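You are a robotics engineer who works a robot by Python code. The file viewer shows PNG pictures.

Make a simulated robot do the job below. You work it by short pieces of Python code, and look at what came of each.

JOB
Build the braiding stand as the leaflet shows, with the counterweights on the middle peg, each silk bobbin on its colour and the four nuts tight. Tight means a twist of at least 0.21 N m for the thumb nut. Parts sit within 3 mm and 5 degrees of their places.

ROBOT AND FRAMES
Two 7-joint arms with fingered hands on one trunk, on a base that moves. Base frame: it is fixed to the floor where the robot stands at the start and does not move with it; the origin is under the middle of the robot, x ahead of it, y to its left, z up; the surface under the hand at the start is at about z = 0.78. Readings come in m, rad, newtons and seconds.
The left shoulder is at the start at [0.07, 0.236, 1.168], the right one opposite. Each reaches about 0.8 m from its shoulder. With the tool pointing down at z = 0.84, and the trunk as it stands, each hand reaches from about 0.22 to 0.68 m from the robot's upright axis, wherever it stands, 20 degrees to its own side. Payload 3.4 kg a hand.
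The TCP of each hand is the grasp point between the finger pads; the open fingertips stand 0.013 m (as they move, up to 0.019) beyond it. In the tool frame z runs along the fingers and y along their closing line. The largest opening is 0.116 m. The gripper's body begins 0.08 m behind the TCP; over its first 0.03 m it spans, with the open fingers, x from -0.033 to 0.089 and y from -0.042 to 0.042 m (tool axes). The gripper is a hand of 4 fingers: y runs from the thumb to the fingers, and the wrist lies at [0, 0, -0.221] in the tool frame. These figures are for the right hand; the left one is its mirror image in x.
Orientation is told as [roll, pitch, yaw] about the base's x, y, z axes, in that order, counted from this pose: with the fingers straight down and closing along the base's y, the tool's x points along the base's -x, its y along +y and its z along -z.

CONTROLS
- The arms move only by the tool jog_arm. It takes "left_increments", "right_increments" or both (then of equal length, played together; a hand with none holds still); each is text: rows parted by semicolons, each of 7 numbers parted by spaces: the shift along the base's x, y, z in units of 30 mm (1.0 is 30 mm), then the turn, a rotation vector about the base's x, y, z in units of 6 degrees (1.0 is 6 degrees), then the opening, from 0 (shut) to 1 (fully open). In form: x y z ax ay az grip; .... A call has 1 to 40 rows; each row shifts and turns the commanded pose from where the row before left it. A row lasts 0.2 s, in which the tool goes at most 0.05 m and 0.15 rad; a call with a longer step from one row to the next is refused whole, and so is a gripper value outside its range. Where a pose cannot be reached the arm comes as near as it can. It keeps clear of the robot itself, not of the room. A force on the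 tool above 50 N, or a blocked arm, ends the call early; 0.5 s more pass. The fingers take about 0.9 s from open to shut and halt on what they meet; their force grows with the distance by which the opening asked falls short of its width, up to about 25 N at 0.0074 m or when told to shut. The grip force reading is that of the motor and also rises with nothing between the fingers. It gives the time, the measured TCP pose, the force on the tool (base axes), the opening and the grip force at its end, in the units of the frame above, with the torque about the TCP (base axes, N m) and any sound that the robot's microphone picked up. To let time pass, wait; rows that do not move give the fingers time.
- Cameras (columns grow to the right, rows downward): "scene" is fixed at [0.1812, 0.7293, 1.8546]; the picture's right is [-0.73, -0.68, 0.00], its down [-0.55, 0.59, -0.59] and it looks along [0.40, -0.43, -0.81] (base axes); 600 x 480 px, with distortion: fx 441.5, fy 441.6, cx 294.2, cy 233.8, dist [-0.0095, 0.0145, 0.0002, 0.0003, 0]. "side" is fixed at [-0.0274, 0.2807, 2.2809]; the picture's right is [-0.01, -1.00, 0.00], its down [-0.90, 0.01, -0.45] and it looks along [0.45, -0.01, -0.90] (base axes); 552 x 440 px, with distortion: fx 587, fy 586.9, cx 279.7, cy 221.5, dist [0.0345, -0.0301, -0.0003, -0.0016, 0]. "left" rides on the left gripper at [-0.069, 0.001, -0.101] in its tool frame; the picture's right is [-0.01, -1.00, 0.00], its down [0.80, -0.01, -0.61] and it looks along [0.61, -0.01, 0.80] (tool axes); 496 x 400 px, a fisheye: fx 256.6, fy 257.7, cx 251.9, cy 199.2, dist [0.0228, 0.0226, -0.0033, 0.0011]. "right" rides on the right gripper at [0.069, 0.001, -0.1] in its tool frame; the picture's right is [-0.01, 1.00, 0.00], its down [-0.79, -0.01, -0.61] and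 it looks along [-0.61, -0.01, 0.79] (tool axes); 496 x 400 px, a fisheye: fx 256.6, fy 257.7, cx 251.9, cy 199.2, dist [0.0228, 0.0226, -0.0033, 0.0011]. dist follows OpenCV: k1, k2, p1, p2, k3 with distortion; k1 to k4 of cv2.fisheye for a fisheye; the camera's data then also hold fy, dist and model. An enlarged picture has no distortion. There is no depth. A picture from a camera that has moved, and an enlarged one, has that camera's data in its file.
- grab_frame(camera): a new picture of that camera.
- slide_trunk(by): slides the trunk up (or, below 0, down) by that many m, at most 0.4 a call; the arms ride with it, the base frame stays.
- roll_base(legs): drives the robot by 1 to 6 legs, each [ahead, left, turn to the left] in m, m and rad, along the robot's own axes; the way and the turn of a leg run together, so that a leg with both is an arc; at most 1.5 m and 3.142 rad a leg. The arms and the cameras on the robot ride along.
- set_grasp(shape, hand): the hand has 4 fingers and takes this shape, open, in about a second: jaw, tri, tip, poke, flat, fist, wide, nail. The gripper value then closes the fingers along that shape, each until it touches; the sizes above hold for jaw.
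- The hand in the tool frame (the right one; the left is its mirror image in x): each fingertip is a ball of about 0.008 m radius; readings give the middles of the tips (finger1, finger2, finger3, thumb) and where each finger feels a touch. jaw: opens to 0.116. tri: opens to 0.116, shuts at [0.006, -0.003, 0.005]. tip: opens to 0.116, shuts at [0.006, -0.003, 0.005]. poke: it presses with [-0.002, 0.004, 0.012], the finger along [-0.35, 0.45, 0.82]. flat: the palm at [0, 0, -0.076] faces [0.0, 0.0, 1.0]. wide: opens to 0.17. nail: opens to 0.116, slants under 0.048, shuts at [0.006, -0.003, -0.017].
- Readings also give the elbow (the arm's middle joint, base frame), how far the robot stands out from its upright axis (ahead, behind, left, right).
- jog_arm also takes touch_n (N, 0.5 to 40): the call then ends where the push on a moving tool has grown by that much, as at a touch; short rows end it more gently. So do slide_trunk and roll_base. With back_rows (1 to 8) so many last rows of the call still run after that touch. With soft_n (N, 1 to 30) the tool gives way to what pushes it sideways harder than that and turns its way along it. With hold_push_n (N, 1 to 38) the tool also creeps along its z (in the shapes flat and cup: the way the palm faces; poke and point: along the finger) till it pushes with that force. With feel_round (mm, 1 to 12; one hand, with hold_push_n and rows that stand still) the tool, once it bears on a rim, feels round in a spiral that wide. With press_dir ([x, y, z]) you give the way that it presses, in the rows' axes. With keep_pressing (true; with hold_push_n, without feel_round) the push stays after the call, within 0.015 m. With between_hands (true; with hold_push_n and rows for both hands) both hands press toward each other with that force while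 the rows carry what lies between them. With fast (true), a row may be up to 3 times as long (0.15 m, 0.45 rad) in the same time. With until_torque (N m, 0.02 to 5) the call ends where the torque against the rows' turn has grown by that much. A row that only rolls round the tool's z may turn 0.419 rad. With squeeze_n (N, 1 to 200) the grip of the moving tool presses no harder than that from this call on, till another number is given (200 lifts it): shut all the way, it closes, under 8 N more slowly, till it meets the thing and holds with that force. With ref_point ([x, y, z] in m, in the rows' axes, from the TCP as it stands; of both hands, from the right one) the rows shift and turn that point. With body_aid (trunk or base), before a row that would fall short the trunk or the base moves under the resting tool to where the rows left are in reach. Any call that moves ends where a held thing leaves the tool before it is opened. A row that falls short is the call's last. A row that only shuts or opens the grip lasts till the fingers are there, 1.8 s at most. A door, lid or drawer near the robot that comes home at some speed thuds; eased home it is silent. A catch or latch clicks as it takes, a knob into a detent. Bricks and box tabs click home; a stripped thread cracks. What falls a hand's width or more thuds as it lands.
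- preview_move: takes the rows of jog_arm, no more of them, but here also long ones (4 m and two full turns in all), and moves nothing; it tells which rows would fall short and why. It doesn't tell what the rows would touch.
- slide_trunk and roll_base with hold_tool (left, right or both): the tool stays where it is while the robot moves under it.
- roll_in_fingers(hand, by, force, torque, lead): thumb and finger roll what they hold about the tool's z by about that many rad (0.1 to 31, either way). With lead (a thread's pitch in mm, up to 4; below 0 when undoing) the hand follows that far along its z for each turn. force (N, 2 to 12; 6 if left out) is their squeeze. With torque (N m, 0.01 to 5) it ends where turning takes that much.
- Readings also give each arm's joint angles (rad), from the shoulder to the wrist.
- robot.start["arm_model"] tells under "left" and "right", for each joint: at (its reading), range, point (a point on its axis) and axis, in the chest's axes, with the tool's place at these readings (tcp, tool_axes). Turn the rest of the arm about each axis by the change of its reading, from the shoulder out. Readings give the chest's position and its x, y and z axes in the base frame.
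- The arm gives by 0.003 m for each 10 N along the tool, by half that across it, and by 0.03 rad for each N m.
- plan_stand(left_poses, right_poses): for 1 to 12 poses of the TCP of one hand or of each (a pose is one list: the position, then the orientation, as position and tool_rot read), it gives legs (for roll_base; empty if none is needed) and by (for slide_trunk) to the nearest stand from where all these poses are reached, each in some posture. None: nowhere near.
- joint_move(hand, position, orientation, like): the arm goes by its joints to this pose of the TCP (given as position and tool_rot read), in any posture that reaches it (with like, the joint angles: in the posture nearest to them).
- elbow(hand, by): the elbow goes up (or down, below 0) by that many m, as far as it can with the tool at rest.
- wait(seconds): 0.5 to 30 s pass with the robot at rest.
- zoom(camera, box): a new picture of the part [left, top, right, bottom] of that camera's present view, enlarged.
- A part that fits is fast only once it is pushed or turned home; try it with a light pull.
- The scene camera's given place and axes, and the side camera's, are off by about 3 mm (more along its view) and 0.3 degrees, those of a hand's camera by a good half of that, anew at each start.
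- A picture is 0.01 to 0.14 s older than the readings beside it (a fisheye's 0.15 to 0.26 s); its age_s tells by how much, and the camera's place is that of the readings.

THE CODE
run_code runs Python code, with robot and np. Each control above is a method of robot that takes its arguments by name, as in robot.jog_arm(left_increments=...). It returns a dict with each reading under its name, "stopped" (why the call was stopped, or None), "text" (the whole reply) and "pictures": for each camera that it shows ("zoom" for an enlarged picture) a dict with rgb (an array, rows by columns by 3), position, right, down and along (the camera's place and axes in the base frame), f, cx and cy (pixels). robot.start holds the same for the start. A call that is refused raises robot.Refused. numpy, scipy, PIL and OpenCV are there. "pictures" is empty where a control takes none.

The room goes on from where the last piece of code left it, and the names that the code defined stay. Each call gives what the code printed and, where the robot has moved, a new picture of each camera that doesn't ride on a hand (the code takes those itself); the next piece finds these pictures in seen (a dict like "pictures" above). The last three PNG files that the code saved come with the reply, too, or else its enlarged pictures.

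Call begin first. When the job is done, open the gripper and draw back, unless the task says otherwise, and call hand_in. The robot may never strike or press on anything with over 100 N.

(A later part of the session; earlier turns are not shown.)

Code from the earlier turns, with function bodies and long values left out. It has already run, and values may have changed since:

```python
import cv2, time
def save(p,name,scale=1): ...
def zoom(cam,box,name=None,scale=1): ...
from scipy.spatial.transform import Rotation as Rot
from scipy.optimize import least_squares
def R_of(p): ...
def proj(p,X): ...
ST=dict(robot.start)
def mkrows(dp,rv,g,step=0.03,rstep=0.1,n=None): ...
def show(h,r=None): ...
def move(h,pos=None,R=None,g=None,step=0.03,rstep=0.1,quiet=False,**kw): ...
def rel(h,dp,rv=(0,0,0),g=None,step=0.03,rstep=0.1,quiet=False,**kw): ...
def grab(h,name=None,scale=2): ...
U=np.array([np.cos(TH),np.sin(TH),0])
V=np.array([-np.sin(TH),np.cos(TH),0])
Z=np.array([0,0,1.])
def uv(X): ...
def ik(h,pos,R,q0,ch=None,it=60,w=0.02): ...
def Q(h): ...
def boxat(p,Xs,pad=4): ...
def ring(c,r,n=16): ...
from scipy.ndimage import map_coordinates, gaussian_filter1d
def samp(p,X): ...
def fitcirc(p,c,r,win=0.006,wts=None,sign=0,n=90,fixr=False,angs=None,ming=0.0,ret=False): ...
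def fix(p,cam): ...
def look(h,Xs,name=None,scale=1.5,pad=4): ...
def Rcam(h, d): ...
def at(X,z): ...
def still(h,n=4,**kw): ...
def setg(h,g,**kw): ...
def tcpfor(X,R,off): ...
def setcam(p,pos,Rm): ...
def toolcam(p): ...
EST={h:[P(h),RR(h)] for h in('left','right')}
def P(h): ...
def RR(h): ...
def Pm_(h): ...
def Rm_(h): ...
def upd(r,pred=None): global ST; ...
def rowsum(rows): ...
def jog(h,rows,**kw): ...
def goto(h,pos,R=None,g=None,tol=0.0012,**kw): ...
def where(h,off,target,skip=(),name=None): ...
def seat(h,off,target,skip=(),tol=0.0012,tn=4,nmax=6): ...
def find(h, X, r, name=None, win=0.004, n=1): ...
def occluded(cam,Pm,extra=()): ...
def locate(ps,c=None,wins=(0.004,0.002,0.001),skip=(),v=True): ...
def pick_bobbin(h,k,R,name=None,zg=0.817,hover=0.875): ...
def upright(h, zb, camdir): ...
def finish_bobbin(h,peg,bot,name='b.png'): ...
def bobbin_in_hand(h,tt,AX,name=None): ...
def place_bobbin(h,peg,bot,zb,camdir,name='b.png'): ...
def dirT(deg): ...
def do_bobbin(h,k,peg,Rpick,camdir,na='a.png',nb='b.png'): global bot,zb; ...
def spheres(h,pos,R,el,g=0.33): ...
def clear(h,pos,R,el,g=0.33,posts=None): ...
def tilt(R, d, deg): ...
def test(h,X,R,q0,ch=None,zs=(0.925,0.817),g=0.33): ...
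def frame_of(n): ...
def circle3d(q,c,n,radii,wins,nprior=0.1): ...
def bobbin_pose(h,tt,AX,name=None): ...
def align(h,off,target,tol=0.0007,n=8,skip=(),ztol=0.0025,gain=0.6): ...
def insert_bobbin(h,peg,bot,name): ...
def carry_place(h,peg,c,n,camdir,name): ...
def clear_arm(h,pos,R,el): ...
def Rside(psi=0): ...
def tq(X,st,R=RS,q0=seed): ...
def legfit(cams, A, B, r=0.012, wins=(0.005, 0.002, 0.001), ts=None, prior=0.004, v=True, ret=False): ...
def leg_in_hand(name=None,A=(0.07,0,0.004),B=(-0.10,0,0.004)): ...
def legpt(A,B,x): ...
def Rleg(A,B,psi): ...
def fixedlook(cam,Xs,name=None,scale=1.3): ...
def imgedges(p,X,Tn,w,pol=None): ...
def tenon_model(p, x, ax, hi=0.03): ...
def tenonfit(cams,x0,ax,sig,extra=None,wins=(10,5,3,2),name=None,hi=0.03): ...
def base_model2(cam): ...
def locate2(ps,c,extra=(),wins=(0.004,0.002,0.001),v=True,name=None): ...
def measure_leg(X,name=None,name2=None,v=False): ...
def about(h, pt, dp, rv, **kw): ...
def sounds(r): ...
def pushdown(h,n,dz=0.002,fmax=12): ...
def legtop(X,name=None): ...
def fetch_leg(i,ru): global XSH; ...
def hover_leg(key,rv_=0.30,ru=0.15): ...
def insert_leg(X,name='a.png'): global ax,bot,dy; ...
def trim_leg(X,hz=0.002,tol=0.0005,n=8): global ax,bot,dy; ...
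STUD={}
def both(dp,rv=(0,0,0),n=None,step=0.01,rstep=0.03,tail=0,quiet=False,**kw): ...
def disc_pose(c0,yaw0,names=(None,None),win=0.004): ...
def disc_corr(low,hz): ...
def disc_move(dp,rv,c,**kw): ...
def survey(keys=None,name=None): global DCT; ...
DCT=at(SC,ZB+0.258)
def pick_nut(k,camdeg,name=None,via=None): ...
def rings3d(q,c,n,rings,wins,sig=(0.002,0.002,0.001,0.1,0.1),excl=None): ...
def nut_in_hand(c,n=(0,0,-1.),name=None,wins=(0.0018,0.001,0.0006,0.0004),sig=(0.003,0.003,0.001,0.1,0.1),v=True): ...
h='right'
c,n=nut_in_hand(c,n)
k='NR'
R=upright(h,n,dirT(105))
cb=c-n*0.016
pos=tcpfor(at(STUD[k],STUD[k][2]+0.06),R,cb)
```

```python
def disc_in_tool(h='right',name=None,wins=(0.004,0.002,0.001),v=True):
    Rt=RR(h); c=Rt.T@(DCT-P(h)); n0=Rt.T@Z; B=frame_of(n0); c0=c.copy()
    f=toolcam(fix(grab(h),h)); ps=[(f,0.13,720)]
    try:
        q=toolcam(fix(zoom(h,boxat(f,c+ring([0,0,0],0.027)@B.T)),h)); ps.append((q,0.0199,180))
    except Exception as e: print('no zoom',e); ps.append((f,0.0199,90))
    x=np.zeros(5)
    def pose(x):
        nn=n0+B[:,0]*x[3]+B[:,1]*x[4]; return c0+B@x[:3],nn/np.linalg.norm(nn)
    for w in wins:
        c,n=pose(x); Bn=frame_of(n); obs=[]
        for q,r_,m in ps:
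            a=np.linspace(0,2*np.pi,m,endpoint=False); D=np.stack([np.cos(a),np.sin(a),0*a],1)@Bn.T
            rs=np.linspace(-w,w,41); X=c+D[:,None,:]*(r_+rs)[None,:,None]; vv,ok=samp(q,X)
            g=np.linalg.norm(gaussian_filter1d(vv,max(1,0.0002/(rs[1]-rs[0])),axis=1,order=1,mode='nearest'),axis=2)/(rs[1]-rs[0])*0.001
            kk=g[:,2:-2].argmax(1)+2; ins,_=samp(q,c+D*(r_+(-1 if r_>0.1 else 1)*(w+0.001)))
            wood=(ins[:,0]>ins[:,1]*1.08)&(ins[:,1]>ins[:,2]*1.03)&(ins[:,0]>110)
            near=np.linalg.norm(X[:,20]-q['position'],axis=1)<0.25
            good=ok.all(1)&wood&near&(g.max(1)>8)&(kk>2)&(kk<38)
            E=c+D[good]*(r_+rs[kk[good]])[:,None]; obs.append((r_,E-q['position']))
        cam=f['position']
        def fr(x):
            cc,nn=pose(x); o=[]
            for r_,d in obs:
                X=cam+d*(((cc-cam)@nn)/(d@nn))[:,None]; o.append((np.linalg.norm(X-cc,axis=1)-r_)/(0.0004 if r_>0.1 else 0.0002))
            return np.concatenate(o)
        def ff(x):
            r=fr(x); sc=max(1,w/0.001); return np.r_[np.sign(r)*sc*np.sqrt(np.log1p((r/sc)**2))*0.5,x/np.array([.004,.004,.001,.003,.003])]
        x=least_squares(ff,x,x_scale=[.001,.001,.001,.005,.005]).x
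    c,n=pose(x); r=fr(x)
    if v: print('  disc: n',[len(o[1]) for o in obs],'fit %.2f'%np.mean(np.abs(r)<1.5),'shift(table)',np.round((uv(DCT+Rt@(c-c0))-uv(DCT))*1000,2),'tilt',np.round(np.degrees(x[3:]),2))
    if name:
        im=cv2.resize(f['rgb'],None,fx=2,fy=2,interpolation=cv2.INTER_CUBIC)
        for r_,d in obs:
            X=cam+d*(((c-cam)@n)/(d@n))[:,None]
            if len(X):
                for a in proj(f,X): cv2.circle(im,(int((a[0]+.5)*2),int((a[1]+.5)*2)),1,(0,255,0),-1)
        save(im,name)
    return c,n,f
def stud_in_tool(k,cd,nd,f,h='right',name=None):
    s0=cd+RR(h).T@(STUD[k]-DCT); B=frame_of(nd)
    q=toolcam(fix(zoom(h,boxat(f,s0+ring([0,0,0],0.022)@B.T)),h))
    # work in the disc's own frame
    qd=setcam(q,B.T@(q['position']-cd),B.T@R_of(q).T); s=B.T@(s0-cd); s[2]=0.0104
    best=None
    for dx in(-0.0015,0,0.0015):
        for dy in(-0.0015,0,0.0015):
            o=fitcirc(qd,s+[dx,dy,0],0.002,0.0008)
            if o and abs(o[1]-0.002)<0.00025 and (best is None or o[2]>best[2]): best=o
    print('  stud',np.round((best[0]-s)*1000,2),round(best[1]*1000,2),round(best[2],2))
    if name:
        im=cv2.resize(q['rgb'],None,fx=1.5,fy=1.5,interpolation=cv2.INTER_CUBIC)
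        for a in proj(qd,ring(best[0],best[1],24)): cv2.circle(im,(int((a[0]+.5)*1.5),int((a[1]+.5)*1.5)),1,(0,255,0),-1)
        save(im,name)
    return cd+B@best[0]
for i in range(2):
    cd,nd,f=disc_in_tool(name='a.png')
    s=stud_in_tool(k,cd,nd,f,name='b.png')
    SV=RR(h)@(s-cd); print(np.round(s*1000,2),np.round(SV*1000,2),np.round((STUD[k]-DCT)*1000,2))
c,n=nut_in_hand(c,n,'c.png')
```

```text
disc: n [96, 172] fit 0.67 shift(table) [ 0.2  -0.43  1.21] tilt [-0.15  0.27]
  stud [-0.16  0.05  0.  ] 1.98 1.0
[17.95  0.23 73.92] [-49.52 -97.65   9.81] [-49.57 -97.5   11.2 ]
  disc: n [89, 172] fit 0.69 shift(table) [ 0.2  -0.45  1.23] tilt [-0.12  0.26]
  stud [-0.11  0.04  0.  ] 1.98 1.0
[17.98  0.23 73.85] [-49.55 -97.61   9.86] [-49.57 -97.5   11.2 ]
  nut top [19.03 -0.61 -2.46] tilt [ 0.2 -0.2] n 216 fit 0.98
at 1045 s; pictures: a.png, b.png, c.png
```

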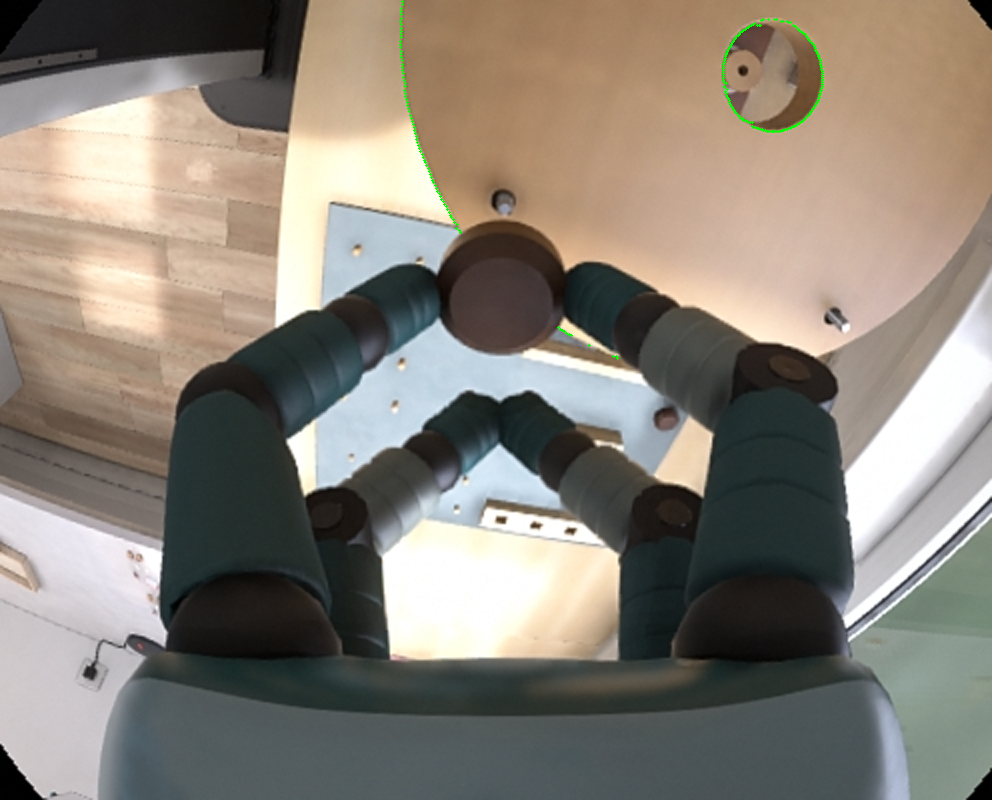

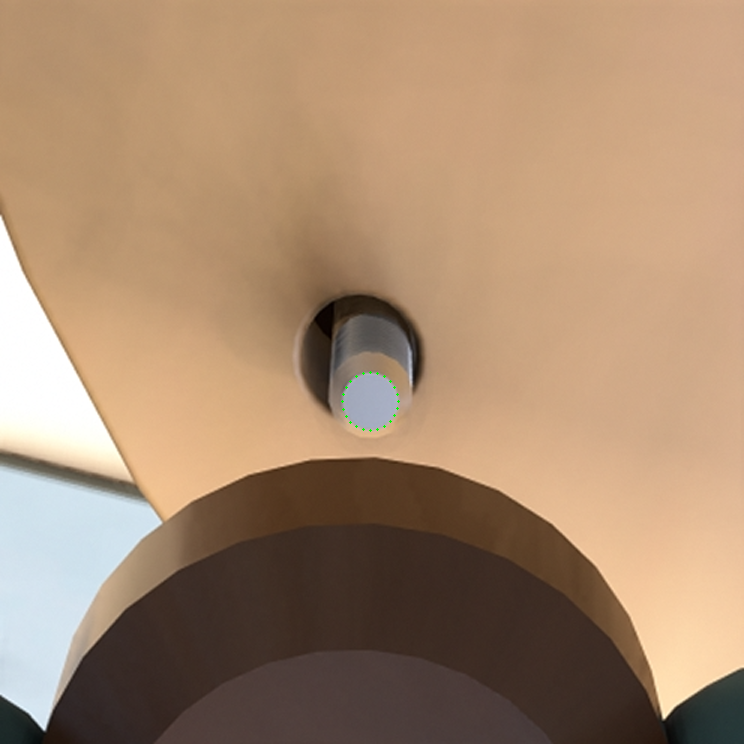

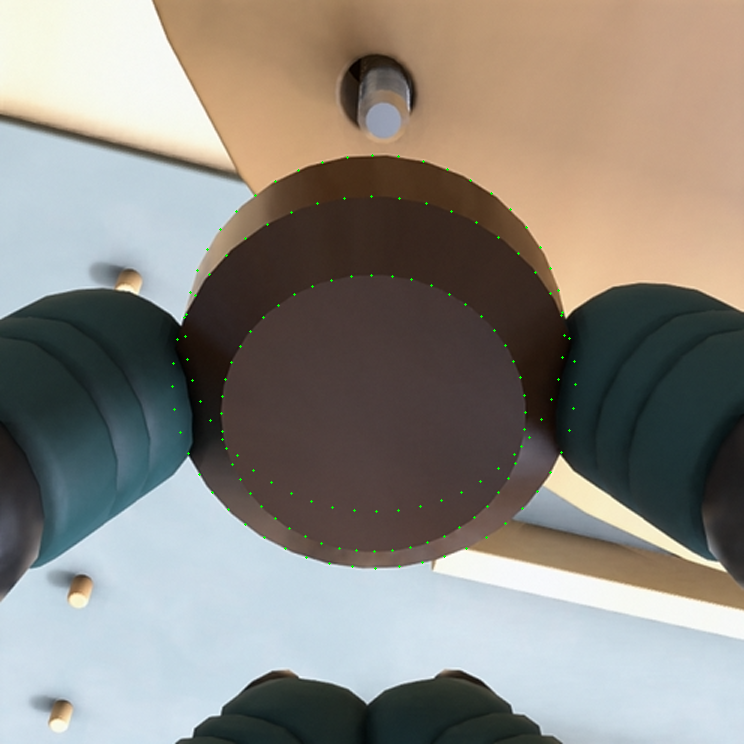

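```python
def nut_err(SV,name=None,v=True):
    # vector from the nut's bottom centre to the stud tip, base axes
    global c,n,cd,nd
    c,n=nut_in_hand(c,n,v=v); cd,nd,f=disc_in_tool(name=name,v=v)
    s=cd+RR(h).T@SV; cb=c-n*0.016; d=s-cb; ax=d@nd; lat=d-nd*ax
    e=RR(h)@lat; gap=(c-cd)@nd-0.016
    print('  err lat(mm)',np.round(e[:2]*1000,2),'bottom over tip %.2f'%(-ax*1000),'over disc %.2f'%(gap*1000),'nut tilt vs disc %.1f'%np.degrees(np.arccos(min(1,n@nd))))
    return e,-ax,gap
e,hh,gap=nut_err(SV)
rel(h,np.array([e[0],e[1],-(hh-0.005)]),step=0.01); still(h,2)
for i in range(4):
    e,hh,gap=nut_err(SV,'a.png')
    if np.linalg.norm(e)<0.0004: break
    rel(h,0.6*np.array([e[0],e[1],0]),quiet=True); still(h,2)
fixedlook('scene',ring(STUD[k],0.04),'b.png');
```

```text
nut top [19.03 -0.61 -2.47] tilt [ 0.2 -0.2] n 219 fit 0.98
  disc: n [96, 172] fit 0.68 shift(table) [ 0.19 -0.43  1.23] tilt [-0.15  0.27]
  err lat(mm) [ 0.66 -0.75] bottom over tip 60.33 over disc 70.78 nut tilt vs disc 0.4
right t=1046.6 p [0.5564 0.2546 1.0973] rpy [ -0.3  -0.1 -56. ] F [0.1, 0.0, -0.1] M [-0.01, 0.0, 0.02] gap 0.0183 gf 5.4 | stop: None
  nut top [19.03 -0.61 -2.46] tilt [ 0.2 -0.2] n 215 fit 1.00
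  disc: n [125, 175] fit 0.71 shift(table) [-1.    0.21 -0.02] tilt [-0.33  0.16]
  err lat(mm) [-1.21  0.13] bottom over tip 6.67 over disc 17.10 nut tilt vs disc 0.6
  nut top [19.02 -0.62 -2.45] tilt [ 0.2 -0.2] n 218 fit 0.99
  disc: n [129, 177] fit 0.71 shift(table) [-1.37  0.33  0.06] tilt [-0.3   0.16]
  err lat(mm) [-1.25  0.11] bottom over tip 6.73 over disc 17.14 nut tilt vs disc 0.6
  nut top [19.02 -0.61 -2.45] tilt [ 0.2 -0.2] n 216 fit 1.00
  disc: n [114, 177] fit 0.70 shift(table) [-0.37 -0.16 -0.08] tilt [-0.34  0.19]
  err lat(mm) [ 1.01 -0.09] bottom over tip 6.19 over disc 16.69 nut tilt vs disc 0.6
  nut top [19.01 -0.61 -2.44] tilt [ 0.2 -0.2] n 219 fit 0.98
  disc: n [126, 168] fit 0.76 shift(table) [-0.81 -0.49 -0.27] tilt [-0.34  0.08]
  err lat(mm) [ 0.22 -1.07] bottom over tip 6.63 over disc 16.95 nut tilt vs disc 0.6
at 1051 s; pictures: scene, side, a.png, b.png
```

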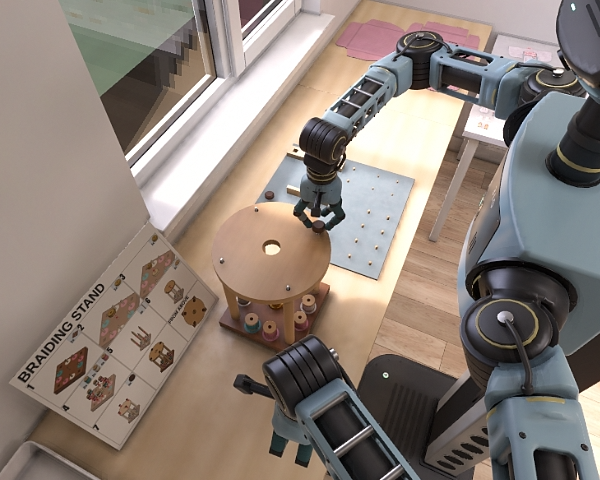

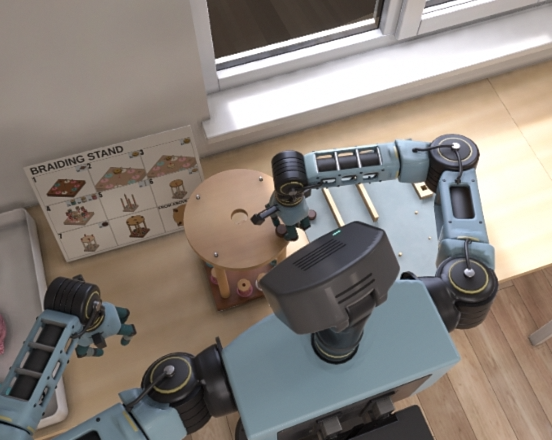

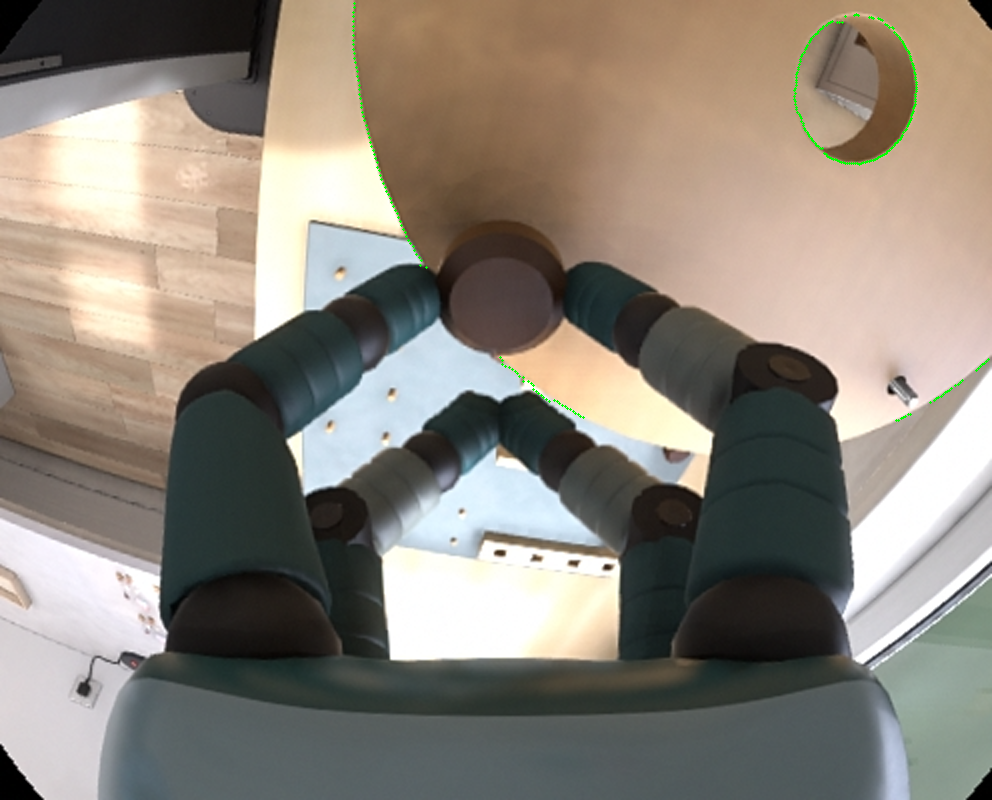

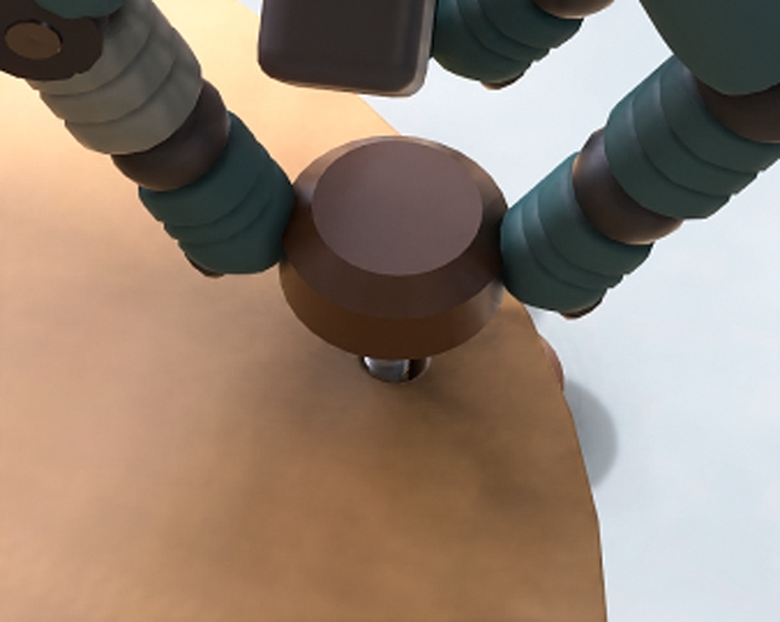

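```python
f0=still(h,6); print('f0',f0)
e,hh,gap=nut_err(SV,v=False)
for i in range(12):
    dz=0.002 if hh>0.003 else 0.001
    r=jog(h,mkrows([0.4*e[0],0.4*e[1],-dz],[0,0,0],0)+[[0]*7]*3); F=np.array(r['right_mean force'])
    print(i,'F',np.round(F-f0,2),r['right_moment'],sounds(r))
    e,hh,gap=nut_err(SV,v=False)
    if F[2]-f0[2]>1.5 or hh<-0.006: break
nut_in_hand(c,n,'a.png')
fixedlook('scene',ring(STUD[k],0.04),'b.png');
```

```text
f0 [-0.22  0.   -0.08]
  err lat(mm) [0.18 0.2 ] bottom over tip 5.77 over disc 16.23 nut tilt vs disc 0.8
0 F [ 0.   -0.34 -0.41] [0.0, 0.0, 0.02] []
  err lat(mm) [-0.56  0.53] bottom over tip 3.90 over disc 14.42 nut tilt vs disc 0.8
1 F [0.41 0.04 0.36] [0.04, 0.0, 0.01] []
  err lat(mm) [-0.11  0.93] bottom over tip 2.22 over disc 12.76 nut tilt vs disc 0.7
2 F [0.47 0.33 0.3 ] [0.0, 0.0, 0.0] []
  err lat(mm) [-0.13  0.94] bottom over tip 2.26 over disc 12.79 nut tilt vs disc 0.7
3 F [ 0.33  0.01 -0.01] [0.02, 0.02, 0.02] []
  err lat(mm) [0.1 0. ] bottom over tip 0.66 over disc 11.26 nut tilt vs disc 0.8
4 F [ 0.06 -0.04  0.09] [0.0, 0.0, 0.0] []
  err lat(mm) [0.18 0.01] bottom over tip 0.76 over disc 11.17 nut tilt vs disc 0.7
5 F [0.27 0.18 0.42] [-0.01, 0.02, 0.02] []
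  err lat(mm) [-0.88  0.25] bottom over tip -0.58 over disc 9.91 nut tilt vs disc 0.7
6 F [ 0.27 -0.2  -0.2 ] [-0.01, -0.05, 0.05] []
  err lat(mm) [ 0.46 -0.11] bottom over tip -1.37 over disc 9.19 nut tilt vs disc 0.9
7 F [0.2  0.27 0.2 ] [0.04, 0.02, -0.02] []
  err lat(mm) [0.63 0.22] bottom over tip -3.10 over disc 7.42 nut tilt vs disc 0.8
8 F [ 0.36 -0.08  0.08] [0.01, 0.02, 0.0] []
  err lat(mm) [0.21 0.39] bottom over tip -3.65 over disc 6.73 nut tilt vs disc 0.7
9 F [ 0.22  0.23 -0.31] [-0.02, -0.02, 0.02] []
  err lat(mm) [0.59 0.39] bottom over tip -5.08 over disc 5.48 nut tilt vs disc 0.9
10 F [ 0.56 -0.03 -0.1 ] [-0.02, 0.01, -0.02] []
  err lat(mm) [0.29 0.04] bottom over tip -6.29 over disc 4.35 nut tilt vs disc 0.5
  nut top [18.94 -0.58 -2.5 ] tilt [ 0.1 -0.4] n 216 fit 0.98
at 1062 s; pictures: scene, side, a.png, b.png
```

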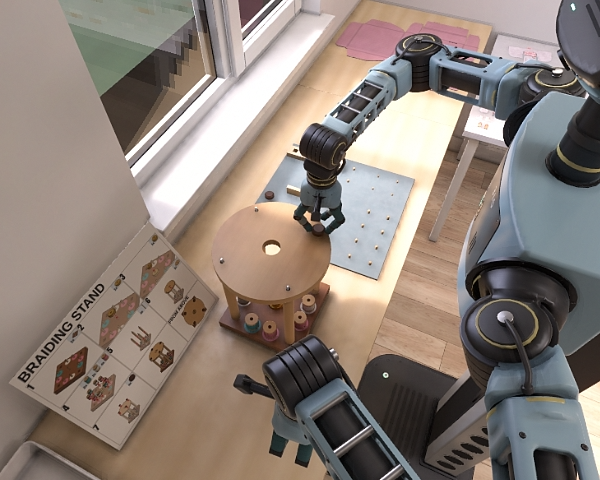

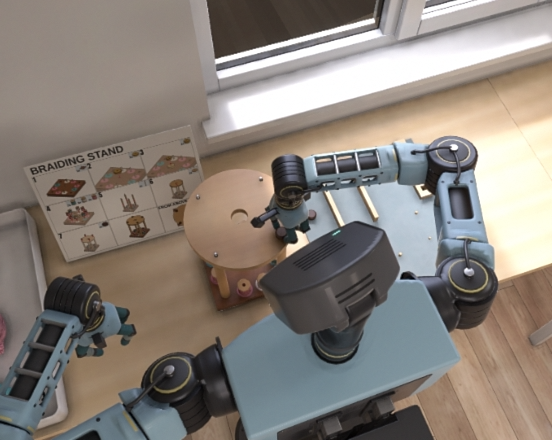

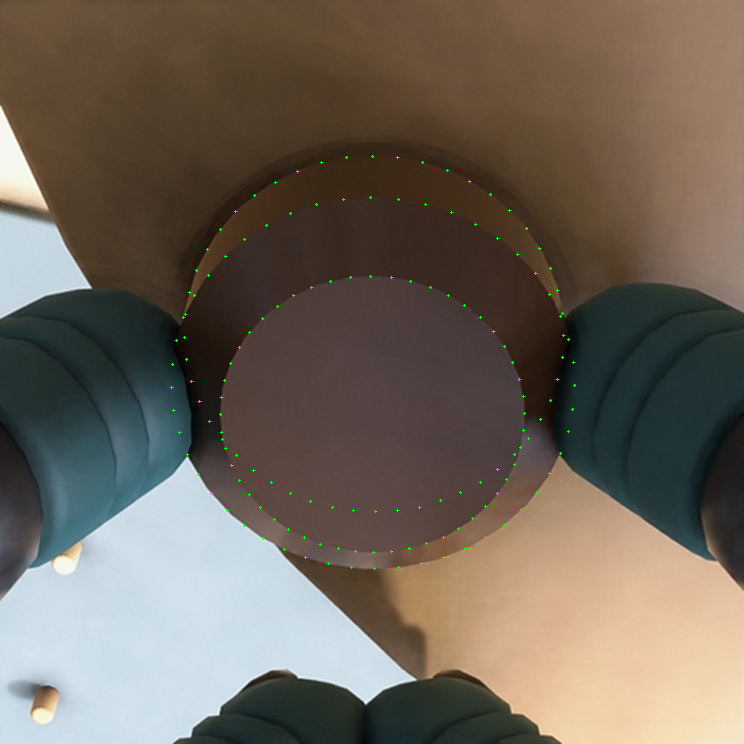

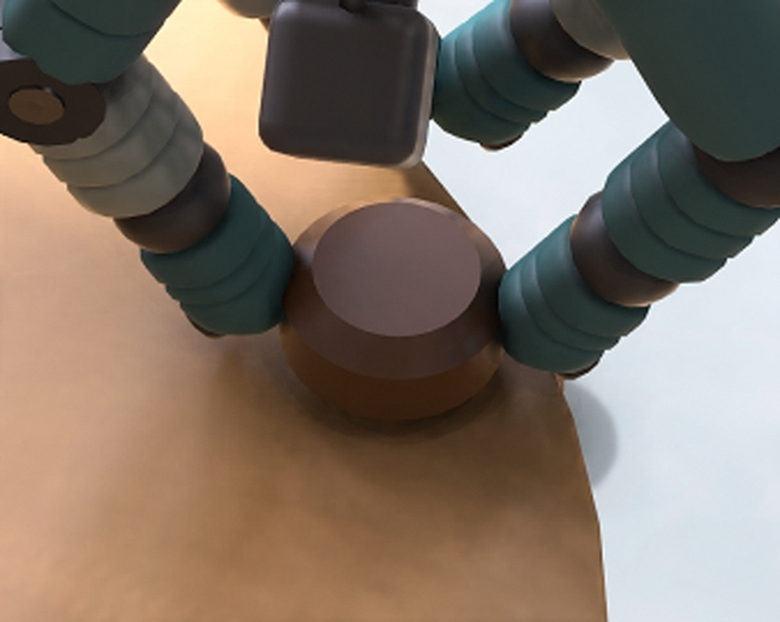

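```python
for i in range(8):
    r=jog(h,mkrows([0.2*e[0],0.2*e[1],-0.0007],[0,0,0],0)+[[0]*7]*4); F=np.array(r['right_mean force'])
    print(i,'F',np.round(F-f0,2),r['right_moment'],sounds(r))
    e,hh,gap=nut_err(SV,v=False)
    if F[2]-f0[2]>2.0 or gap<0.0003: break
nut_in_hand(c,n,'a.png')
fixedlook('scene',ring(STUD[k],0.04),'b.png');
```

```text
0 F [ 0.57 -0.09  0.81] [-0.01, 0.05, 0.03] []
  err lat(mm) [ 0.73 -0.16] bottom over tip -6.44 over disc 4.20 nut tilt vs disc 0.5
1 F [ 0.24 -0.28  2.65] [0.04, 0.05, -0.02] []
  err lat(mm) [ 0.5  -0.21] bottom over tip -6.30 over disc 4.28 nut tilt vs disc 0.5
  nut top [18.93 -1.   -3.08] tilt [ 0.3 -0.3] n 219 fit 0.99
at 1065 s; pictures: scene, side, a.png, b.png
```

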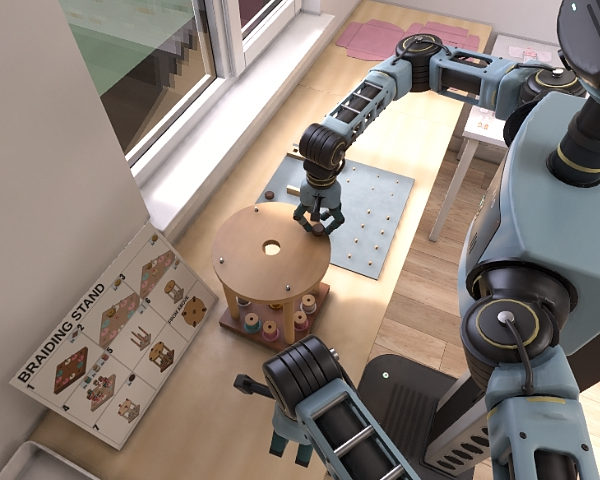

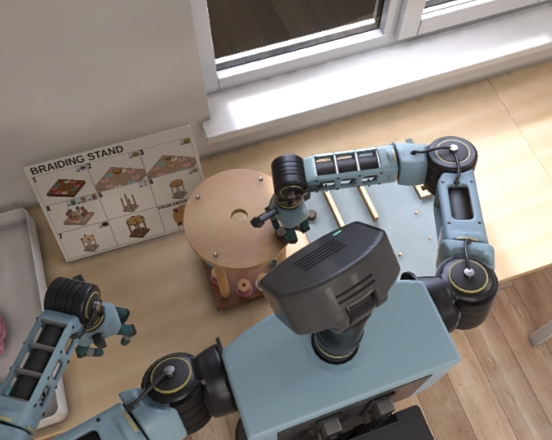

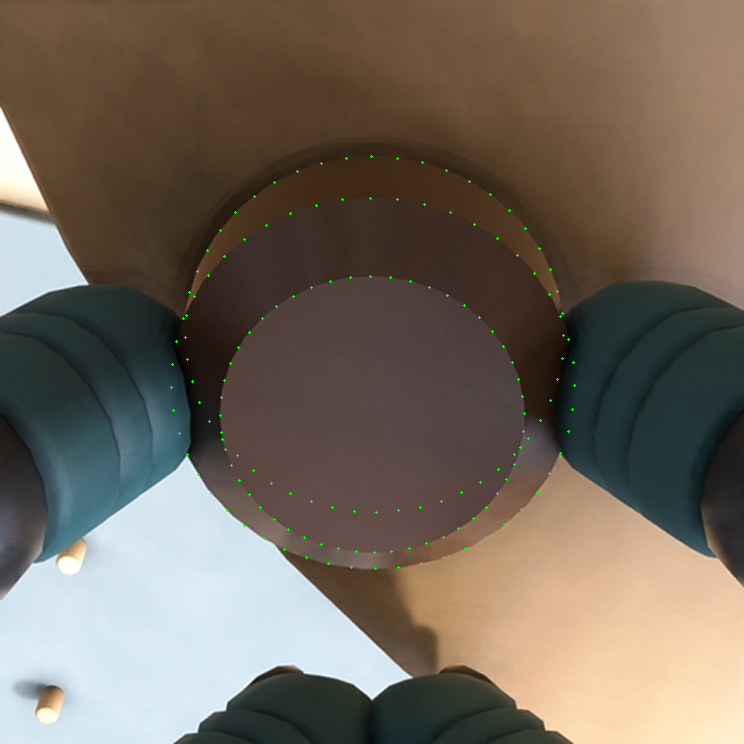

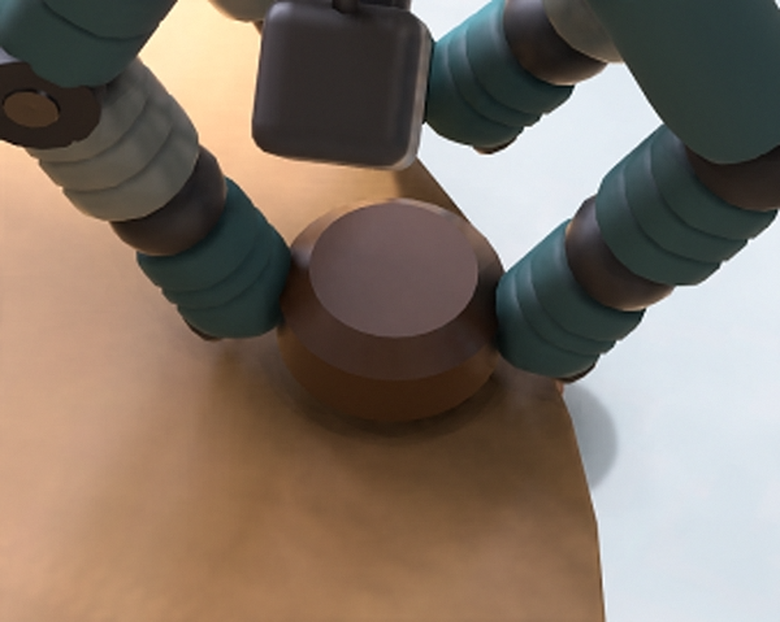

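```python
def turnrows(ang,ct,dp=(0,0,0),g=0,rstep=0.12):
    # ang>0: clockwise from above, about the upright through the tool point ct
    m=max(1,int(np.ceil(abs(ang)/rstep))); d=-(RR(h)@ct); rows=[]; da=-ang/m; Rm=Rot.from_rotvec([0,0,da]).as_matrix()
    for i in range(m):
        d2=Rm@d; rows.append(list((d2-d+np.array(dp)/m)/0.03)+[0,0,np.degrees(da)/6,g]); d=d2
    return rows
def mz(r,ct=None):
    # torque about the nut's upright axis
    ct=c if ct is None else ct; F=np.array(r.get('right_mean force',r['right_contact_force'])); return r['right_moment'][2]-np.cross(RR(h)@ct,F)[2]
def camang(): x=RR(h)[:,0]; return np.degrees(np.arctan2(x@V,x@U))
def nutz():
    global c,n
    c,n=nut_in_hand(c,n,v=False); X=P(h)+RR(h)@c; return X
setg(h,0,squeeze_n=10)
for i in range(3):
    r=jog(h,turnrows(np.pi/2,c-n*0.008)+[[0]*7]*3,until_torque=0.15); F=np.array(r.get('right_mean force',r['right_contact_force']))
    X=nutz()
    print(i,'cam %.0f'%camang(),'F',np.round(F-f0,2),r['right_moment'],'Mz %.3f'%mz(r),r['stopped'],sounds(r),'nut',np.round((X-STUD[k])*1000,1),np.round(c*1000,1),np.round(np.degrees(n[:2]),1),'q7',Q(h)[6])
    if r['stopped']: break
nut_in_hand(c,n,'a.png')
fixedlook('scene',ring(STUD[k],0.04),'b.png');
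```

```text
0 cam 15 F [ 0.01 -0.29 -0.71] [0.01, -0.01, 0.02] Mz 0.022 None [] nut [-0.7  0.   8.5] [18.9 -0.8 -3.3] [ 0.2 -0.2] q7 -0.431
1 cam -75 F [ 0.26 -0.21 -1.14] [0.02, 0.01, 0.04] Mz 0.042 None [] nut [-1.1 -0.   8.2] [19.  -0.7 -3.2] [ 0.2 -0.1] q7 1.1
2 cam -165 F [ 0.25  0.43 -0.84] [0.01, -0.04, 0.02] Mz 0.026 None [] nut [-0.9  0.2  8. ] [18.9 -0.4 -3. ] [ 0.5 -0.2] q7 2.541
  nut top [18.89 -0.36 -3.13] tilt [ 0.5 -0.3] n 215 fit 0.99
at 1076 s; pictures: scene, side, a.png, b.png
```

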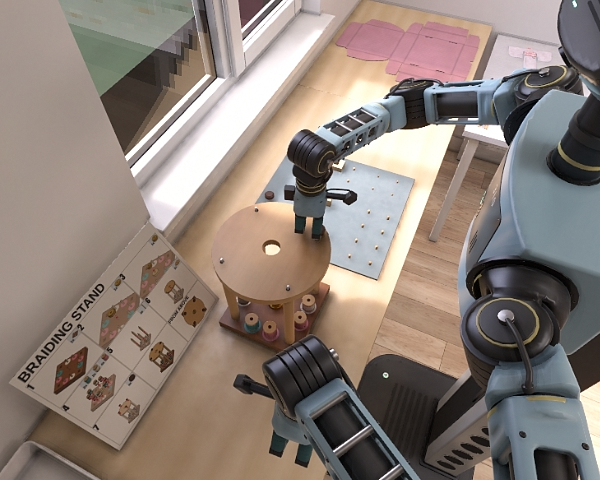

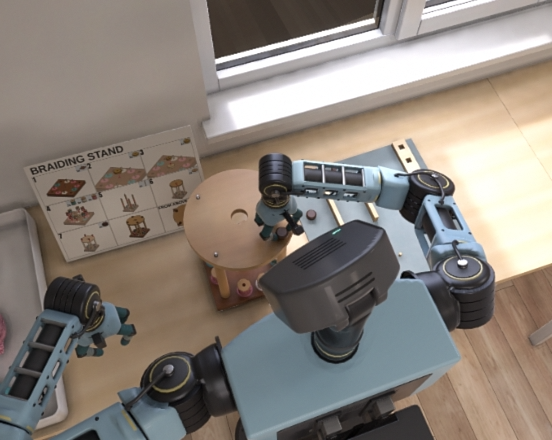

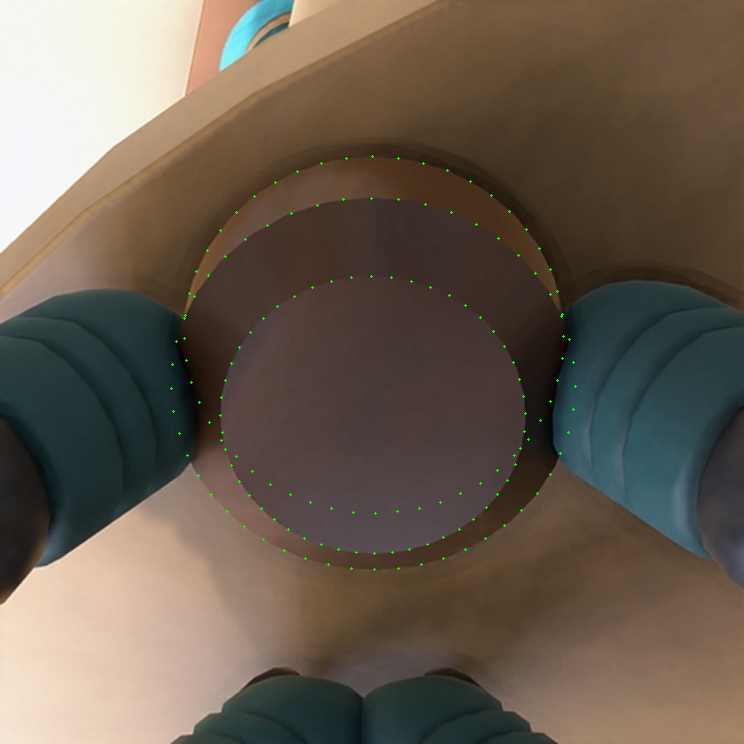

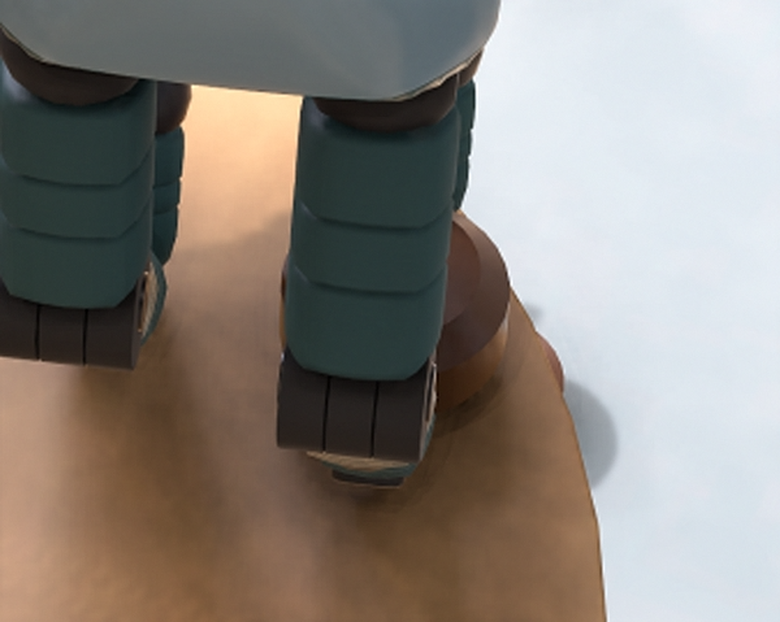

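```python
def release_back(to=105,up=0.0015):
    global c
    r=setg(h,0.37); 
    a=camang(); a=a if a<to+20 else a-360
    rows=mkrows([0,0,up],[0,0,0],0.37); jog(h,rows)
    ang=np.radians(to-a); ct=np.array([0.019,0,0])
    while ang>1e-3:
        s=min(ang,0.14*38); r=jog(h,turnrows(-s,ct,g=0.37,rstep=0.14)); ang-=s
        if r['stopped']: print(r['stopped']); break
    still(h,2); c=c+[0,0,up]
release_back()
e,hh,gap=nut_err(SV,'b.png'); print(camang(),Q(h))
nut_in_hand(c,n,'a.png')
fixedlook('scene',ring(STUD[k],0.04),'c.png');
```

```text
nut top [18.38  0.06 -1.45] tilt [ 0.1 -0.2] n 237 fit 0.99
  disc: n [99, 177] fit 0.80 shift(table) [-0.38  0.79  0.72] tilt [-0.22  0.45]
  err lat(mm) [0.16 0.66] bottom over tip -7.14 over disc 3.68 nut tilt vs disc 0.5
105.02679309866222 [ 1.375  0.541 -1.604  1.876 -1.77   1.494 -2.059]
  nut top [18.39  0.06 -1.49] tilt [ 0.1 -0.2] n 240 fit 0.99
at 1086 s; pictures: scene, side, b.png, a.png, c.png
```

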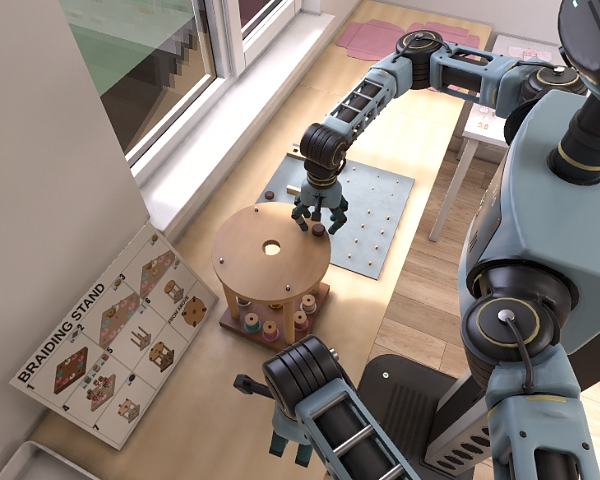

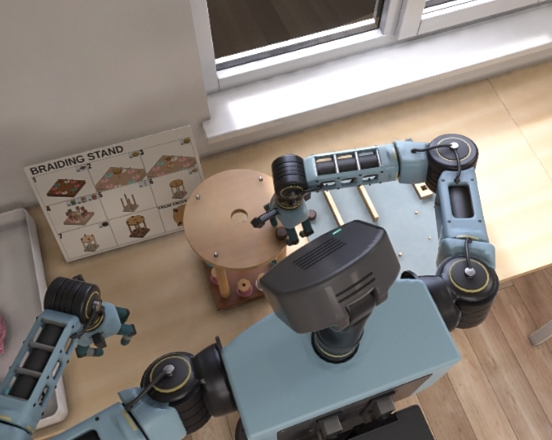

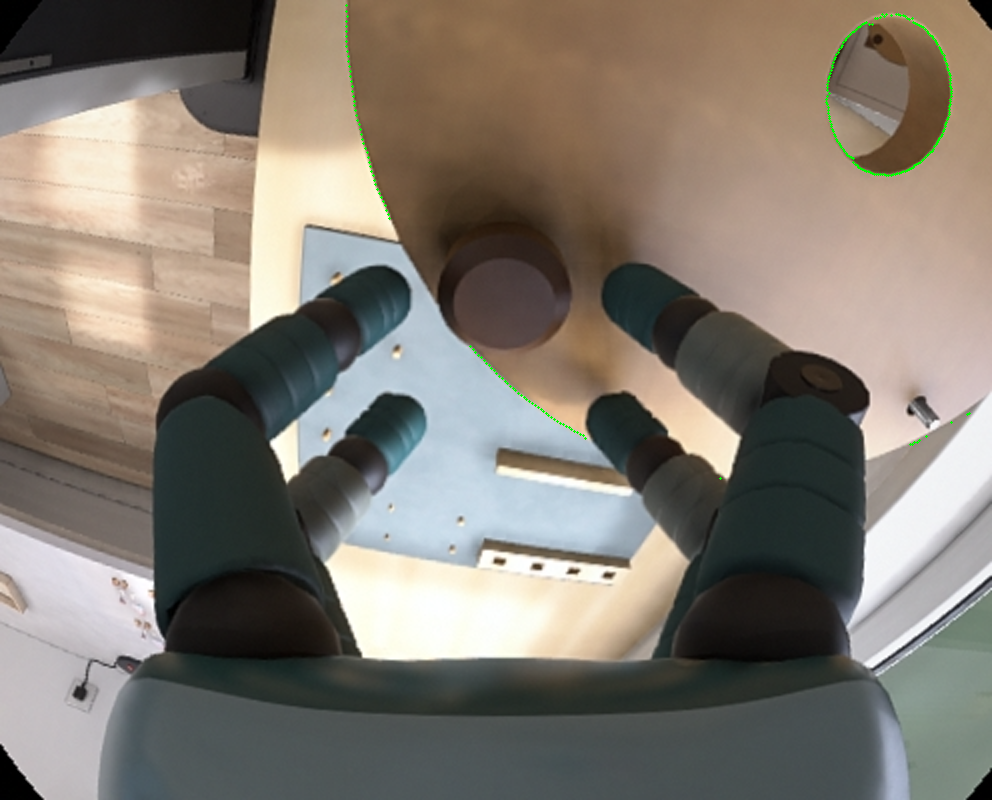

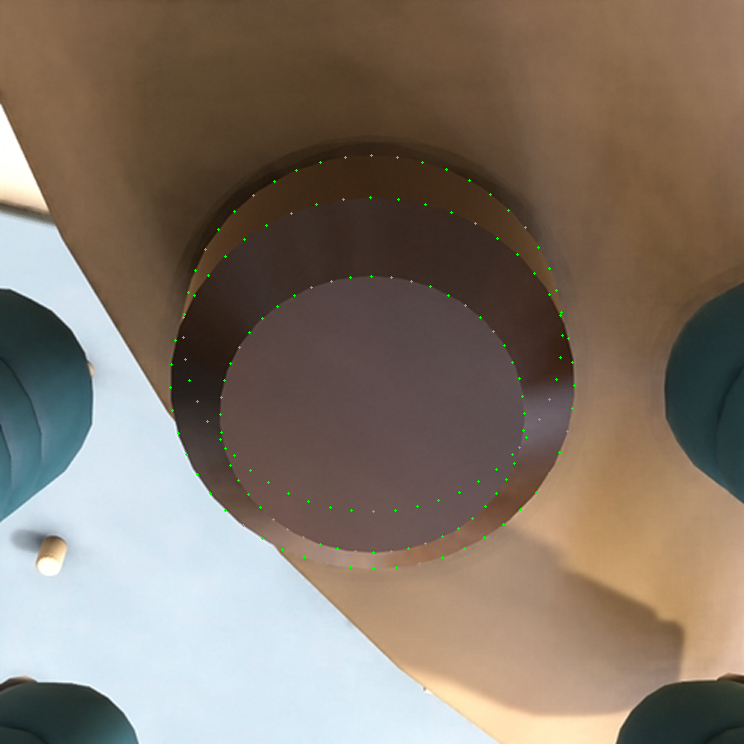

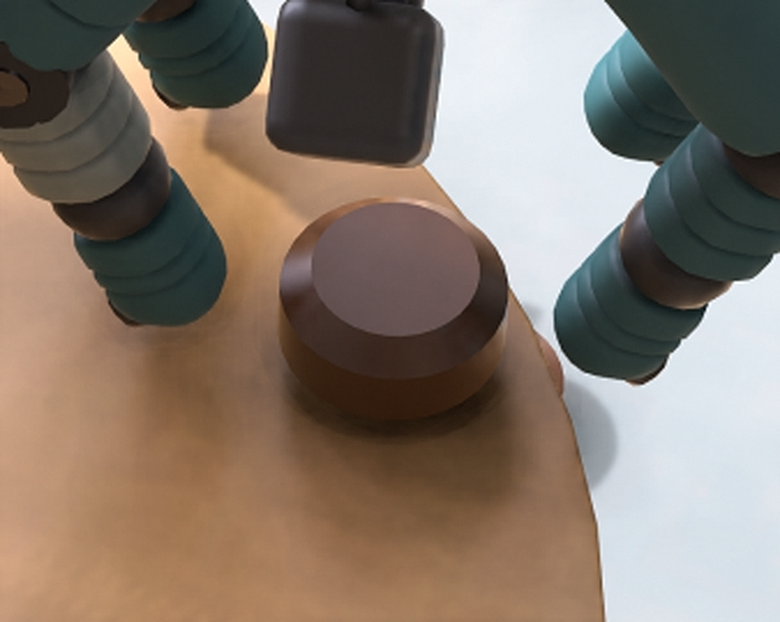

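```python
def regrip(sq=10,zt=-0.0018):
    global c,n
    for i in range(3):
        c,n=nut_in_hand(c,n,v=False); d=c-np.array([0.019,-0.0004,zt])
        if abs(d[0])<0.0007 and abs(d[1])<0.0009 and abs(d[2])<0.0008: break
        rel(h,0.6*RR(h)@d,quiet=True); still(h,2); c=c-0.6*d
    setg(h,0,squeeze_n=sq); F=still(h,4)
    c,n=nut_in_hand(c,n,v=False)
    print('  grip',np.round(c*1000,1),'F',np.round(F-f0,2),'gf',ST['right_grip_force'])
def stroke(ang=280,tq=0.12,pitch=0.001,pre=0.0003,rstep=0.13):
    a=np.radians(ang); a0=camang()
    r=jog(h,turnrows(a,c-n*0.008,[0,0,-pitch*a/2/np.pi-pre],rstep=rstep),until_torque=tq); st=r['stopped']; s1=sounds(r); m1=mz(r)
    F=still(h,3); X=nutz()
    print('  stroke %.0f deg'%((a0-camang())%360),'F',np.round(F-f0,2),'Mz %.3f %.3f'%(m1,mz(ST)),st,s1,'nut',np.round((X-STUD[k])*1000,1),np.round(c*1000,1),'q7',Q(h)[6])
    return st
for i in range(2):
    regrip(); st=stroke()
    if st: break
    release_back(up=0.0); e,hh,gap=nut_err(SV,v=False)
nut_in_hand(c,n,'a.png')
fixedlook('scene',ring(STUD[k],0.04),'c.png');
```

```text
grip [18.3  0.5 -1.7] F [ 0.06 -0.2  -0.21] gf 10.3
  stroke 280 deg F [-0.26 -0.15  0.08] Mz -0.016 0.061 None [] nut [-0.2  0.2  7.4] [18.4  0.7 -1.6] q7 2.709
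  err lat(mm) [-0.13  0.54] bottom over tip -7.90 over disc 2.82 nut tilt vs disc 0.5
  grip [18.9 -0.9 -2.7] F [ 0.19  0.1  -0.01] gf 9.8
  stroke 280 deg F [-0.13 -0.13  0.01] Mz 0.037 0.081 None [] nut [ 0.2 -0.4  6.3] [18.9 -1.1 -2.1] q7 2.709
  err lat(mm) [-0.18  0.54] bottom over tip -8.52 over disc 2.29 nut tilt vs disc 0.5
  nut top [18.7  -0.81 -0.73] tilt [ 0.1 -0.3] n 237 fit 0.99
at 1131 s; pictures: scene, side, a.png, c.png
```

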